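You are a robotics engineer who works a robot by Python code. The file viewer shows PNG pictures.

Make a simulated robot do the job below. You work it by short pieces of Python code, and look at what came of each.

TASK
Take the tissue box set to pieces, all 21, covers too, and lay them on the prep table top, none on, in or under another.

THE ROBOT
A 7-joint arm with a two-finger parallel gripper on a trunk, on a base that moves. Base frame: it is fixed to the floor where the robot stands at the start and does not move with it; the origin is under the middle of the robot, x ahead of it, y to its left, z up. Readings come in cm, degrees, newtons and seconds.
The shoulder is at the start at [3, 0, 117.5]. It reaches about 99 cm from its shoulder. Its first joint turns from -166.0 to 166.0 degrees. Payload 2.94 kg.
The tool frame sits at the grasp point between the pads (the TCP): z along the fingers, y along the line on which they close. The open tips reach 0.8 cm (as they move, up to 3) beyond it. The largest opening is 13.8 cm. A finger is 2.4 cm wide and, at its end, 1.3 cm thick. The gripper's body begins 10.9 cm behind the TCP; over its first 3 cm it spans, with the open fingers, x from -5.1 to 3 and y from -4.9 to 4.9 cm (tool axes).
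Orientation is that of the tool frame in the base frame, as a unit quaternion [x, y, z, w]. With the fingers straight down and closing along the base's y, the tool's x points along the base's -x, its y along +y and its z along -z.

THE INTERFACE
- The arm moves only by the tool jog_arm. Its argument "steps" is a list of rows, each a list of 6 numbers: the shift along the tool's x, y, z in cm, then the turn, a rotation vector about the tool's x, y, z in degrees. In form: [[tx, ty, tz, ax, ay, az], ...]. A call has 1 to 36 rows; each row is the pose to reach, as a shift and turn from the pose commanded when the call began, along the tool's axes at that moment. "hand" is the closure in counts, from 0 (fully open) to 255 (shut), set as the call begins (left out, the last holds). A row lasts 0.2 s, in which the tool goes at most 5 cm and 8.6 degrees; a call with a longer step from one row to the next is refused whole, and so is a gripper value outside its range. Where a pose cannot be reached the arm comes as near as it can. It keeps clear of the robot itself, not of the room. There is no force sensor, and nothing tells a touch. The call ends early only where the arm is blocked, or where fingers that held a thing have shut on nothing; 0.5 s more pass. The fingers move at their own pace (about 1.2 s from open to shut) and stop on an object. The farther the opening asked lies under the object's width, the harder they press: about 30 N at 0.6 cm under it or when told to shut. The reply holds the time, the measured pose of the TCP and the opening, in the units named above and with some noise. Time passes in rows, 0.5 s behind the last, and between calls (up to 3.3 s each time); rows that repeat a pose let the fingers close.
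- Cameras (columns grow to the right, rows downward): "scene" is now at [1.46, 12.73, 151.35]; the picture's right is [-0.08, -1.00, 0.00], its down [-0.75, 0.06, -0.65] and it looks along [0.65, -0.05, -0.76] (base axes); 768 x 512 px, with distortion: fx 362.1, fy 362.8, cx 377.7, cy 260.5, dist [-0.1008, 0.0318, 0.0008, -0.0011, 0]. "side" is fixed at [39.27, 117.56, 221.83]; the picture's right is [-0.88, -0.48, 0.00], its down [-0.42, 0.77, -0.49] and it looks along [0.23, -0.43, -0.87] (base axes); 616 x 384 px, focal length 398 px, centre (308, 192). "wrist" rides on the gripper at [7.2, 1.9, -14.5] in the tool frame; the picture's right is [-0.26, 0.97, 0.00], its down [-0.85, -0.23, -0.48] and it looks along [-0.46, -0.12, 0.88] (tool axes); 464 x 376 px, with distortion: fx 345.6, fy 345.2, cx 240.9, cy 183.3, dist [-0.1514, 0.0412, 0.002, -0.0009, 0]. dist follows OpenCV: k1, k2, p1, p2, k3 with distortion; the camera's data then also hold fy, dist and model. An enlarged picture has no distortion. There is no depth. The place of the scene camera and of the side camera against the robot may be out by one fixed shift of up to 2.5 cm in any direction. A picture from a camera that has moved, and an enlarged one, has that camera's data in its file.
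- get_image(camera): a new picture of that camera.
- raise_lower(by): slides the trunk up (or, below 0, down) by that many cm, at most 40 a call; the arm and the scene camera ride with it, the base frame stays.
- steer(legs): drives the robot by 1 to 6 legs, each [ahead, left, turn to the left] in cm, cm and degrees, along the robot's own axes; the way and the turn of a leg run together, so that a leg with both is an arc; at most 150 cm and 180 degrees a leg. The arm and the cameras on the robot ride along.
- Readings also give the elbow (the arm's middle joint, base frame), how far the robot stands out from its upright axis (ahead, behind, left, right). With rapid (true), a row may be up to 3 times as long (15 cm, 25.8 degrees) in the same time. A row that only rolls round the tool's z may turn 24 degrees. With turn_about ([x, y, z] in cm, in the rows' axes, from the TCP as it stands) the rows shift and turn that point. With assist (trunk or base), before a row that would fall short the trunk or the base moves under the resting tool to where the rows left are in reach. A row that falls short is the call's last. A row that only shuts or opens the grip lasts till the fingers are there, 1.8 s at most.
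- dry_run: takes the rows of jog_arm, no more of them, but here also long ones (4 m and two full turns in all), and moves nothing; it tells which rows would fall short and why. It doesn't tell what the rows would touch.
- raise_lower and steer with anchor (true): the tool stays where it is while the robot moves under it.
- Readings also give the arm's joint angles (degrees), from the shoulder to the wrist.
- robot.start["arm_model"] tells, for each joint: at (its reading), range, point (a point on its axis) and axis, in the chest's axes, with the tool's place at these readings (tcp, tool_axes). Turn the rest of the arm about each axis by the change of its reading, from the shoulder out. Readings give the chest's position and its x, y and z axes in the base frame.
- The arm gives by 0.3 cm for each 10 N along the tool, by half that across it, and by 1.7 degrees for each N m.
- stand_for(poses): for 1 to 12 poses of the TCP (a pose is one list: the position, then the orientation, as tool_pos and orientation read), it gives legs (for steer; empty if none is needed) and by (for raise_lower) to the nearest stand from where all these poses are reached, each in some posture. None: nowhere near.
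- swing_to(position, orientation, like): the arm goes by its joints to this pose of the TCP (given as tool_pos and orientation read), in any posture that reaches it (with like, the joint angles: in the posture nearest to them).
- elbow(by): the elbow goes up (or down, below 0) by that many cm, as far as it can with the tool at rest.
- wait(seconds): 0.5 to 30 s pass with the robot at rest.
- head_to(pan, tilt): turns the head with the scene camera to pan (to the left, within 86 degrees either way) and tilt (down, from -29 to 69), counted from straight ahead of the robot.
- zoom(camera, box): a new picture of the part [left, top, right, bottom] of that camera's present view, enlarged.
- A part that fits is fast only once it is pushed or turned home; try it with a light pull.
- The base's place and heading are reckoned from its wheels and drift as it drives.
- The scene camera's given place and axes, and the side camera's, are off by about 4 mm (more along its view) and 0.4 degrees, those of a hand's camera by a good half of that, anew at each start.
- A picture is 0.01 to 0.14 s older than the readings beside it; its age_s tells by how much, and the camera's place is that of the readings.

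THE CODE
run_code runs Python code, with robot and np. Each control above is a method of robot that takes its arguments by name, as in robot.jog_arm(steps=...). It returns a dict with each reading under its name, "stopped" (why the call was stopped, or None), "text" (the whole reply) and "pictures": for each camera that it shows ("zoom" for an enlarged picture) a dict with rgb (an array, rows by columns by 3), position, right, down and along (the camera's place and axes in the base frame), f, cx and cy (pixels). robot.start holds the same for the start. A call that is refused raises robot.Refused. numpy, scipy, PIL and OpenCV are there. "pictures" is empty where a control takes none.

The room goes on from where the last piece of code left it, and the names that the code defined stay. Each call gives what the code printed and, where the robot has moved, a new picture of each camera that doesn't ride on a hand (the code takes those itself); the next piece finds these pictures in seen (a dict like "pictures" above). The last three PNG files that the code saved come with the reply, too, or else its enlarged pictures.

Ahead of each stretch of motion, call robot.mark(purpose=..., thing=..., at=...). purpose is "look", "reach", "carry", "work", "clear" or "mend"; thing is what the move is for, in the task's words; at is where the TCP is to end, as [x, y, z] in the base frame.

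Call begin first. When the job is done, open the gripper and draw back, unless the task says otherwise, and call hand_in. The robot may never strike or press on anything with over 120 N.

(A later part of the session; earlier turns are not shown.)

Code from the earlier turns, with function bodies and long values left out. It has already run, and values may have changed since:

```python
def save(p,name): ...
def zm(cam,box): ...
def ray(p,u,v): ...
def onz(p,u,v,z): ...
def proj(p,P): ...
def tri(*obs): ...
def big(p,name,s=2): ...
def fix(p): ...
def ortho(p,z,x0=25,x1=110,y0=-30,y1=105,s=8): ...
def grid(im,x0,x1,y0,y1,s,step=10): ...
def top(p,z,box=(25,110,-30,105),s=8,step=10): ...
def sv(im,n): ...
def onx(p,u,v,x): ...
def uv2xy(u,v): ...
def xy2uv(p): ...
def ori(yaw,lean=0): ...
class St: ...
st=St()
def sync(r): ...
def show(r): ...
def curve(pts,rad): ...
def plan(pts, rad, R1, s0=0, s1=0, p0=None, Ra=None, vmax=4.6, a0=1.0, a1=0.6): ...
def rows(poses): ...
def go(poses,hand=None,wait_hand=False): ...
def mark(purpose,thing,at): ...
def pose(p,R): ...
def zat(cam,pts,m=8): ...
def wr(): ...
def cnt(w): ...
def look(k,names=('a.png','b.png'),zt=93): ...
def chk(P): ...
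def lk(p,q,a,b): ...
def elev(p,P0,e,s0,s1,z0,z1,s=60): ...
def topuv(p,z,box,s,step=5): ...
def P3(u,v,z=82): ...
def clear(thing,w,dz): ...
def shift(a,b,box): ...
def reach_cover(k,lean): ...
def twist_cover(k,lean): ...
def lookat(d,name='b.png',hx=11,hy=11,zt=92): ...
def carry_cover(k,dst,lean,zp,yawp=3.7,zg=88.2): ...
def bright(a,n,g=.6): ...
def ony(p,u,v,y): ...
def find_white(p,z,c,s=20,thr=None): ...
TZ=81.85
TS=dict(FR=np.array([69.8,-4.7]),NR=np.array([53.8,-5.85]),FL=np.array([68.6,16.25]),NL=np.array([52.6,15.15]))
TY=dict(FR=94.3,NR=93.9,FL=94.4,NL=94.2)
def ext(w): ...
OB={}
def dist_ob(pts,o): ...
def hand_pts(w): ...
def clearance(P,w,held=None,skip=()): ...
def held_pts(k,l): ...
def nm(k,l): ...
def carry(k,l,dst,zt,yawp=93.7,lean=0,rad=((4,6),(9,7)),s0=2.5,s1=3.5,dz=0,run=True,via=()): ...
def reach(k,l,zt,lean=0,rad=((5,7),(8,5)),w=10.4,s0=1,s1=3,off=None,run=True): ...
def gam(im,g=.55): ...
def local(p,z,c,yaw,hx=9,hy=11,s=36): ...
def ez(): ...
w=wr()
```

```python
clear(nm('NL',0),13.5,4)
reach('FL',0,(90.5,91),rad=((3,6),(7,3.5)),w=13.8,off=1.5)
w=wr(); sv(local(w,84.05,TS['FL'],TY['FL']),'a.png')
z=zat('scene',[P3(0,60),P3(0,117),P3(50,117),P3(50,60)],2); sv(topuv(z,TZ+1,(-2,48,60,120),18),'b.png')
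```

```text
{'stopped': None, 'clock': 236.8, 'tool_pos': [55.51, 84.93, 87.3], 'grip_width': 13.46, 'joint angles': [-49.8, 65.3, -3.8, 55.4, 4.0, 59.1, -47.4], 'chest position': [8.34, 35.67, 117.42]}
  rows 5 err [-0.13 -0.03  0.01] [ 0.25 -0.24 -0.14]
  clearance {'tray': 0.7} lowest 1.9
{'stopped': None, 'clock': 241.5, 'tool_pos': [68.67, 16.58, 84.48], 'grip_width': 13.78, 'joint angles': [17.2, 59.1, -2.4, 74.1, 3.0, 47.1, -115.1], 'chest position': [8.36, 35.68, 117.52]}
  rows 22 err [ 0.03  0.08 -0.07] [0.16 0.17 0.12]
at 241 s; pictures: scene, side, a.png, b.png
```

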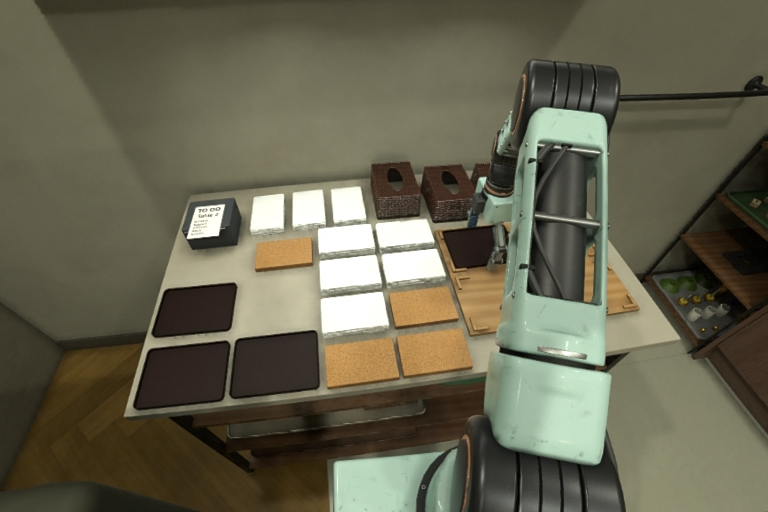

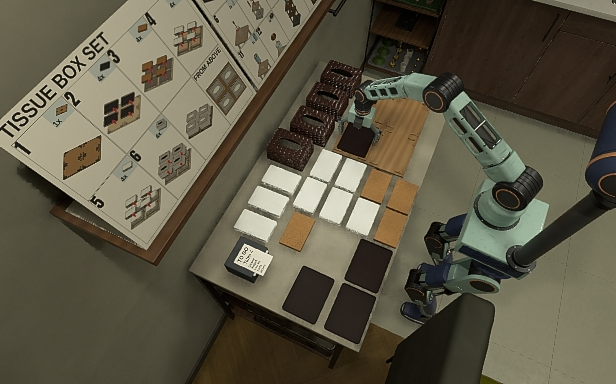

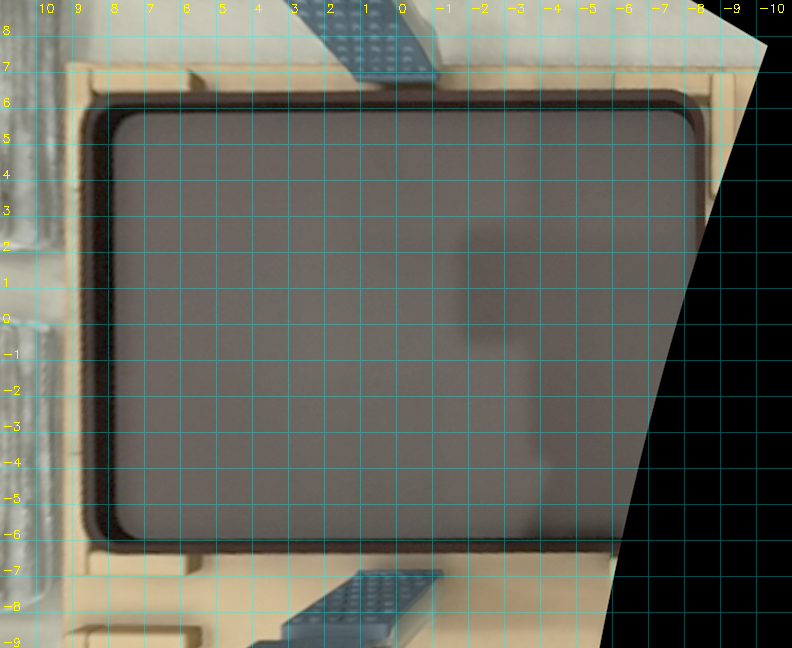

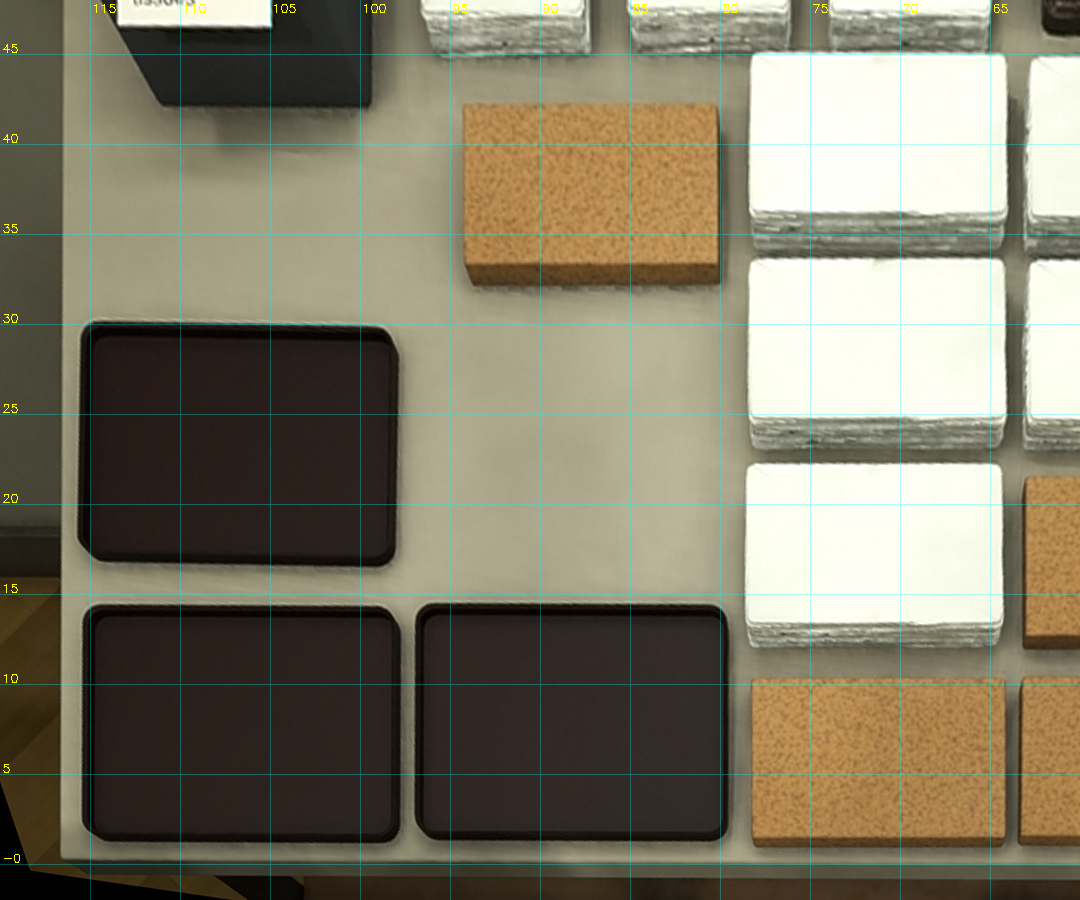

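```python
carry('FL',0,(23.5,87.7),(89,88.5),rad=((4,7),(8,4)),dz=ez())
lookat(uv2xy(23,88),hy=14); big(wr(),'c.png')
```

```text
clearance {'tray': 0.12, 'putFR0': 1.6, 'putNR3': 1.37, 'putNR2': 1.27, 'putFL1': 1.7, 'putNL0': 1.4} lowest -0.07
{'stopped': None, 'clock': 246.6, 'tool_pos': [56.79, 66.49, 83.38], 'grip_width': 12.74, 'joint angles': [-36.5, 53.3, -3.7, 89.4, 5.1, 37.3, -63.8], 'chest position': [8.33, 35.67, 117.5]}
  rows 22 err [-0.05  0.09  0.1 ] [0.24 0.09 0.43]
at 247 s; pictures: scene, side, b.png, c.png
```

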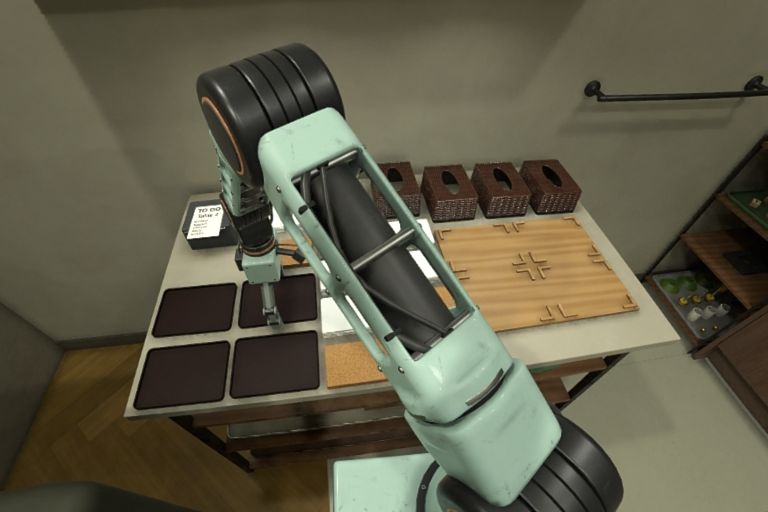

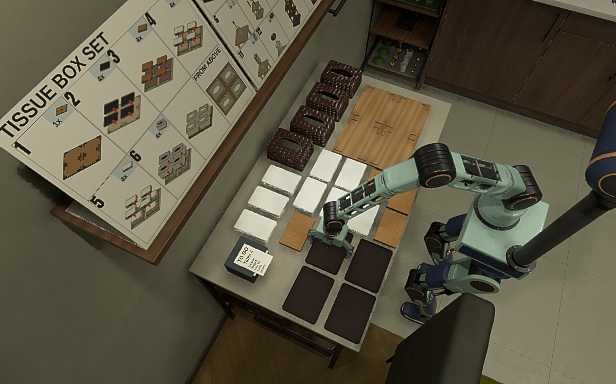

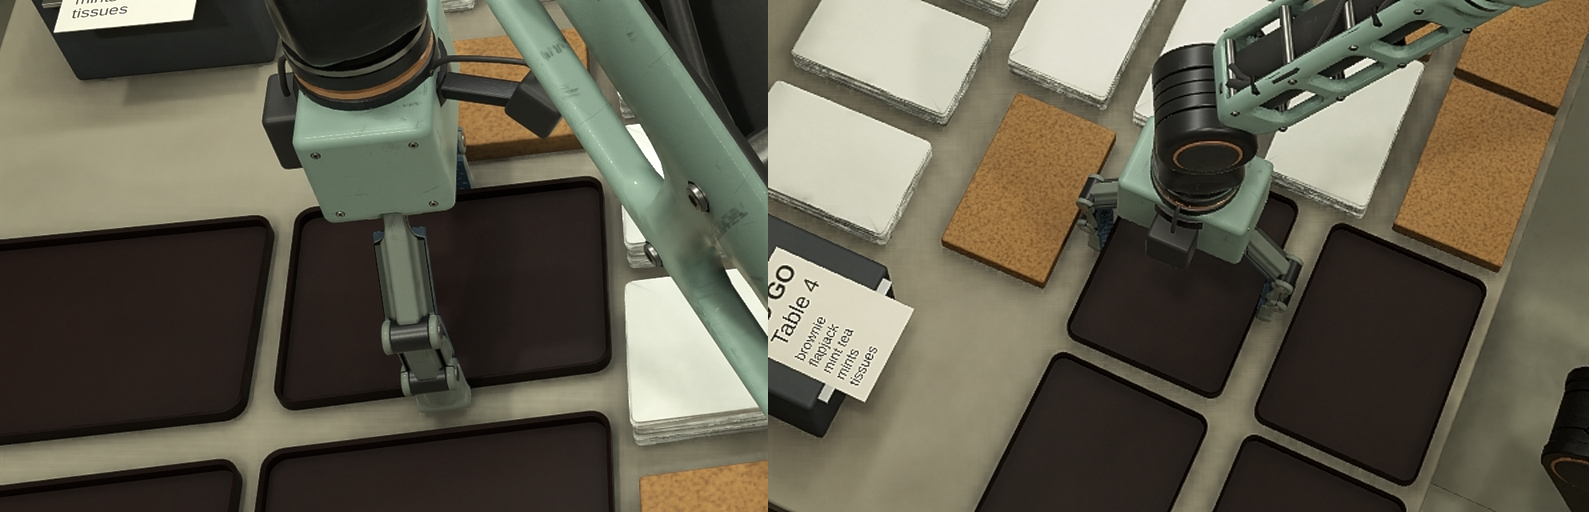

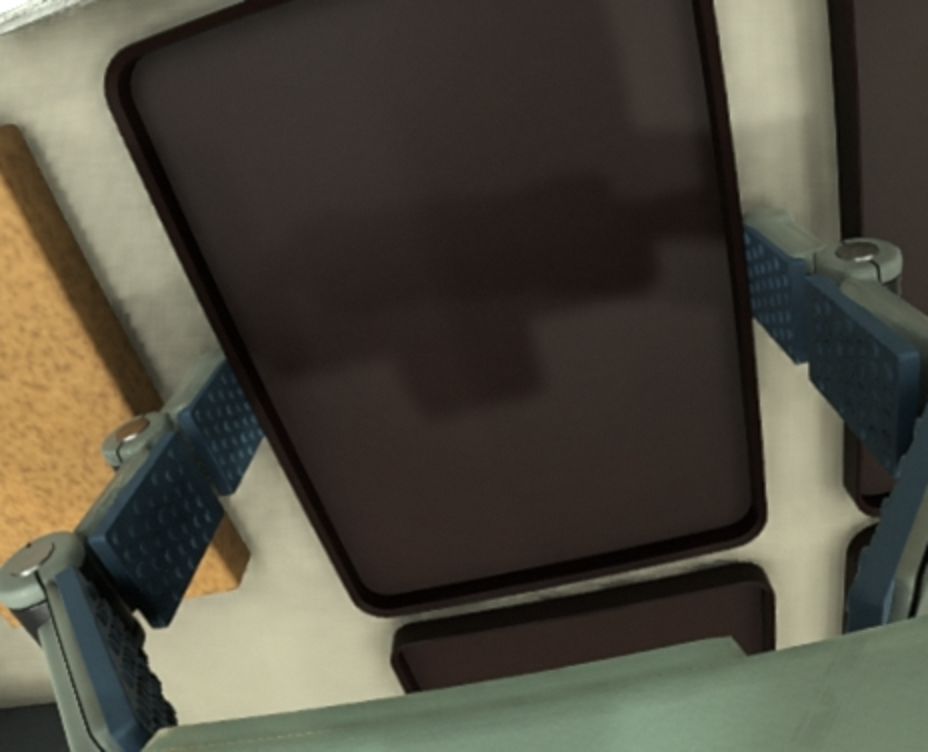

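```python
chk(plan([st.p+[0,0,24]],[],st.R))
clear(nm('FL',0),13.8,24)
z=fix(zm('side',[170,50,470,360])); big(z,'a.png')
sv(topuv(z,TZ+1,(-5,70,-5,122),11,10),'b.png')
save(zat('scene',[P3(0,0),P3(66,0),P3(66,62,90),P3(0,62)],2),'c.png')
```

```text
{'stopped': None, 'clock': 249.3, 'tool_pos': [56.83, 66.39, 107.29], 'grip_width': 13.81, 'joint angles': [-37.6, 31.6, -5.3, 83.9, 3.3, 64.6, -61.9], 'chest position': [8.35, 35.69, 117.5]}
  rows 10 err [-0.01 -0.01  0.01] [ 0.24  0.09 -0.05]
at 249 s; pictures: scene, side, a.png, b.png, c.png
```

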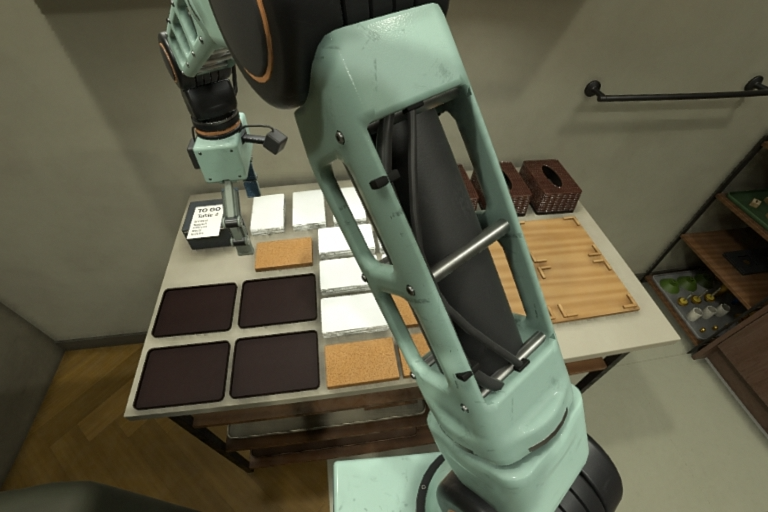

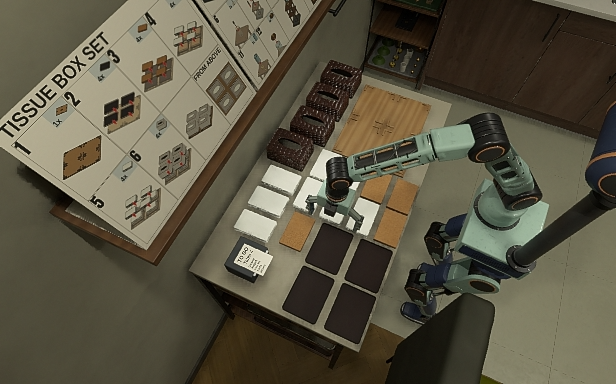

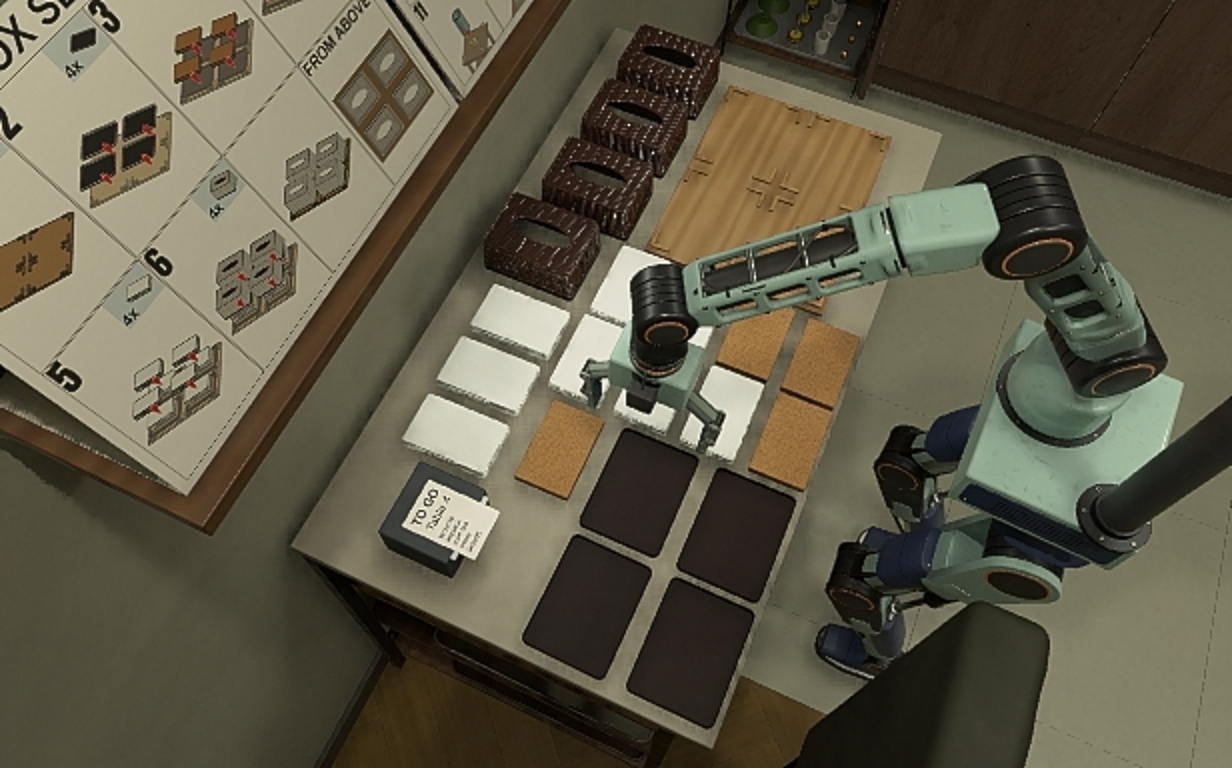

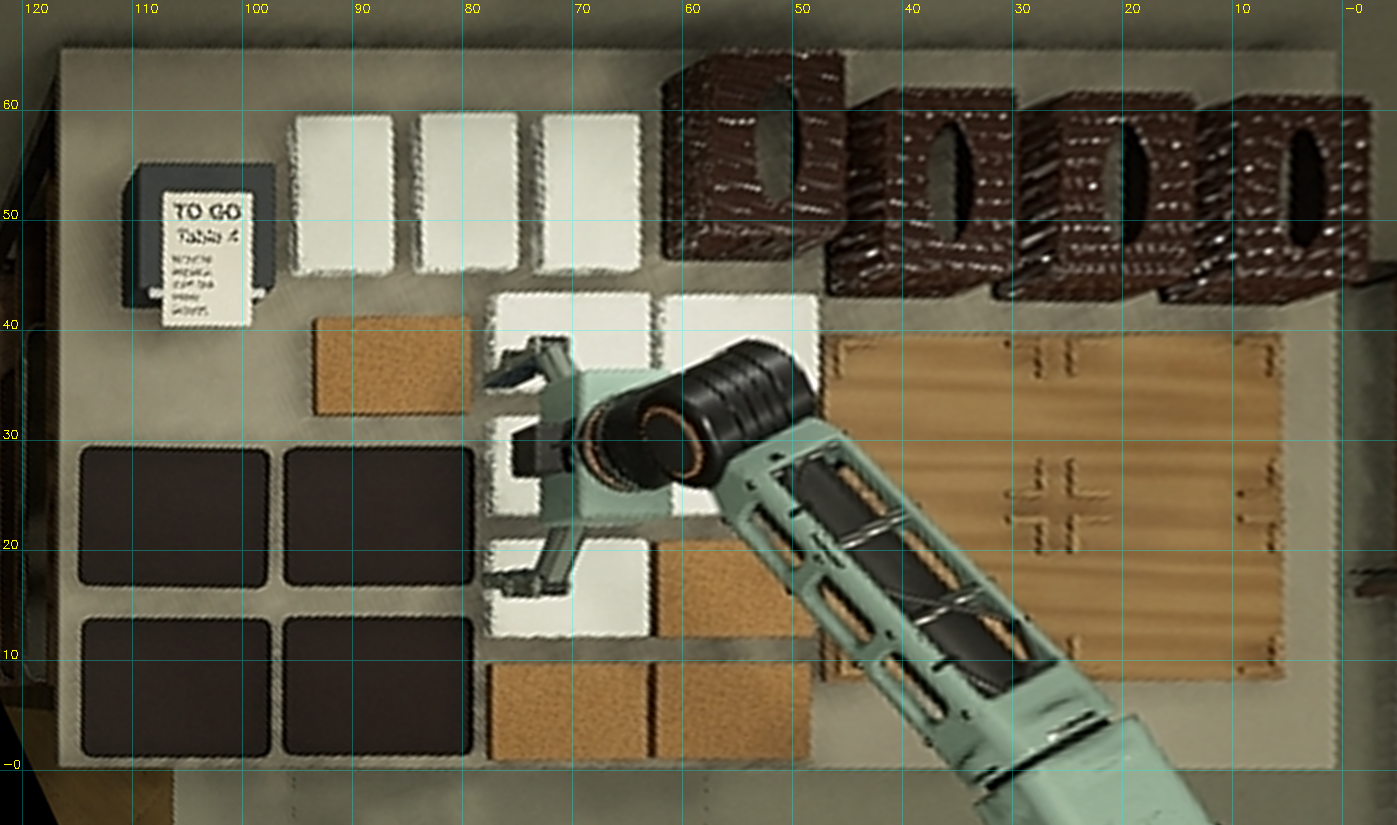

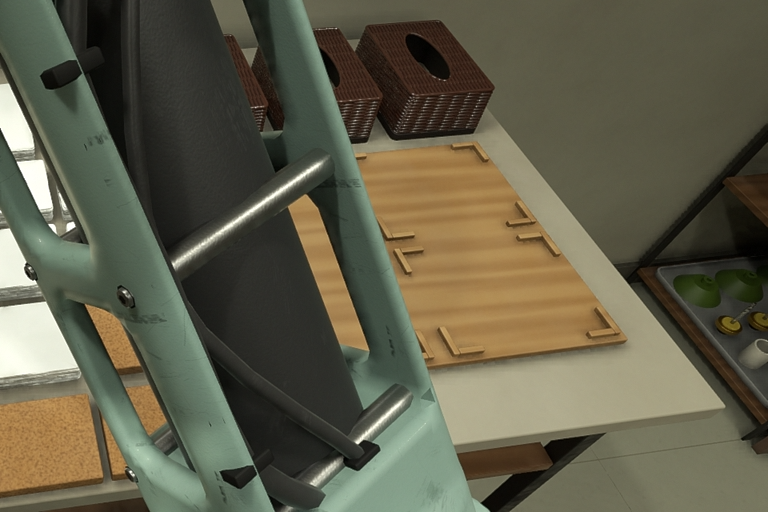

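Request:
hand_in()

```text
Handed in.
```

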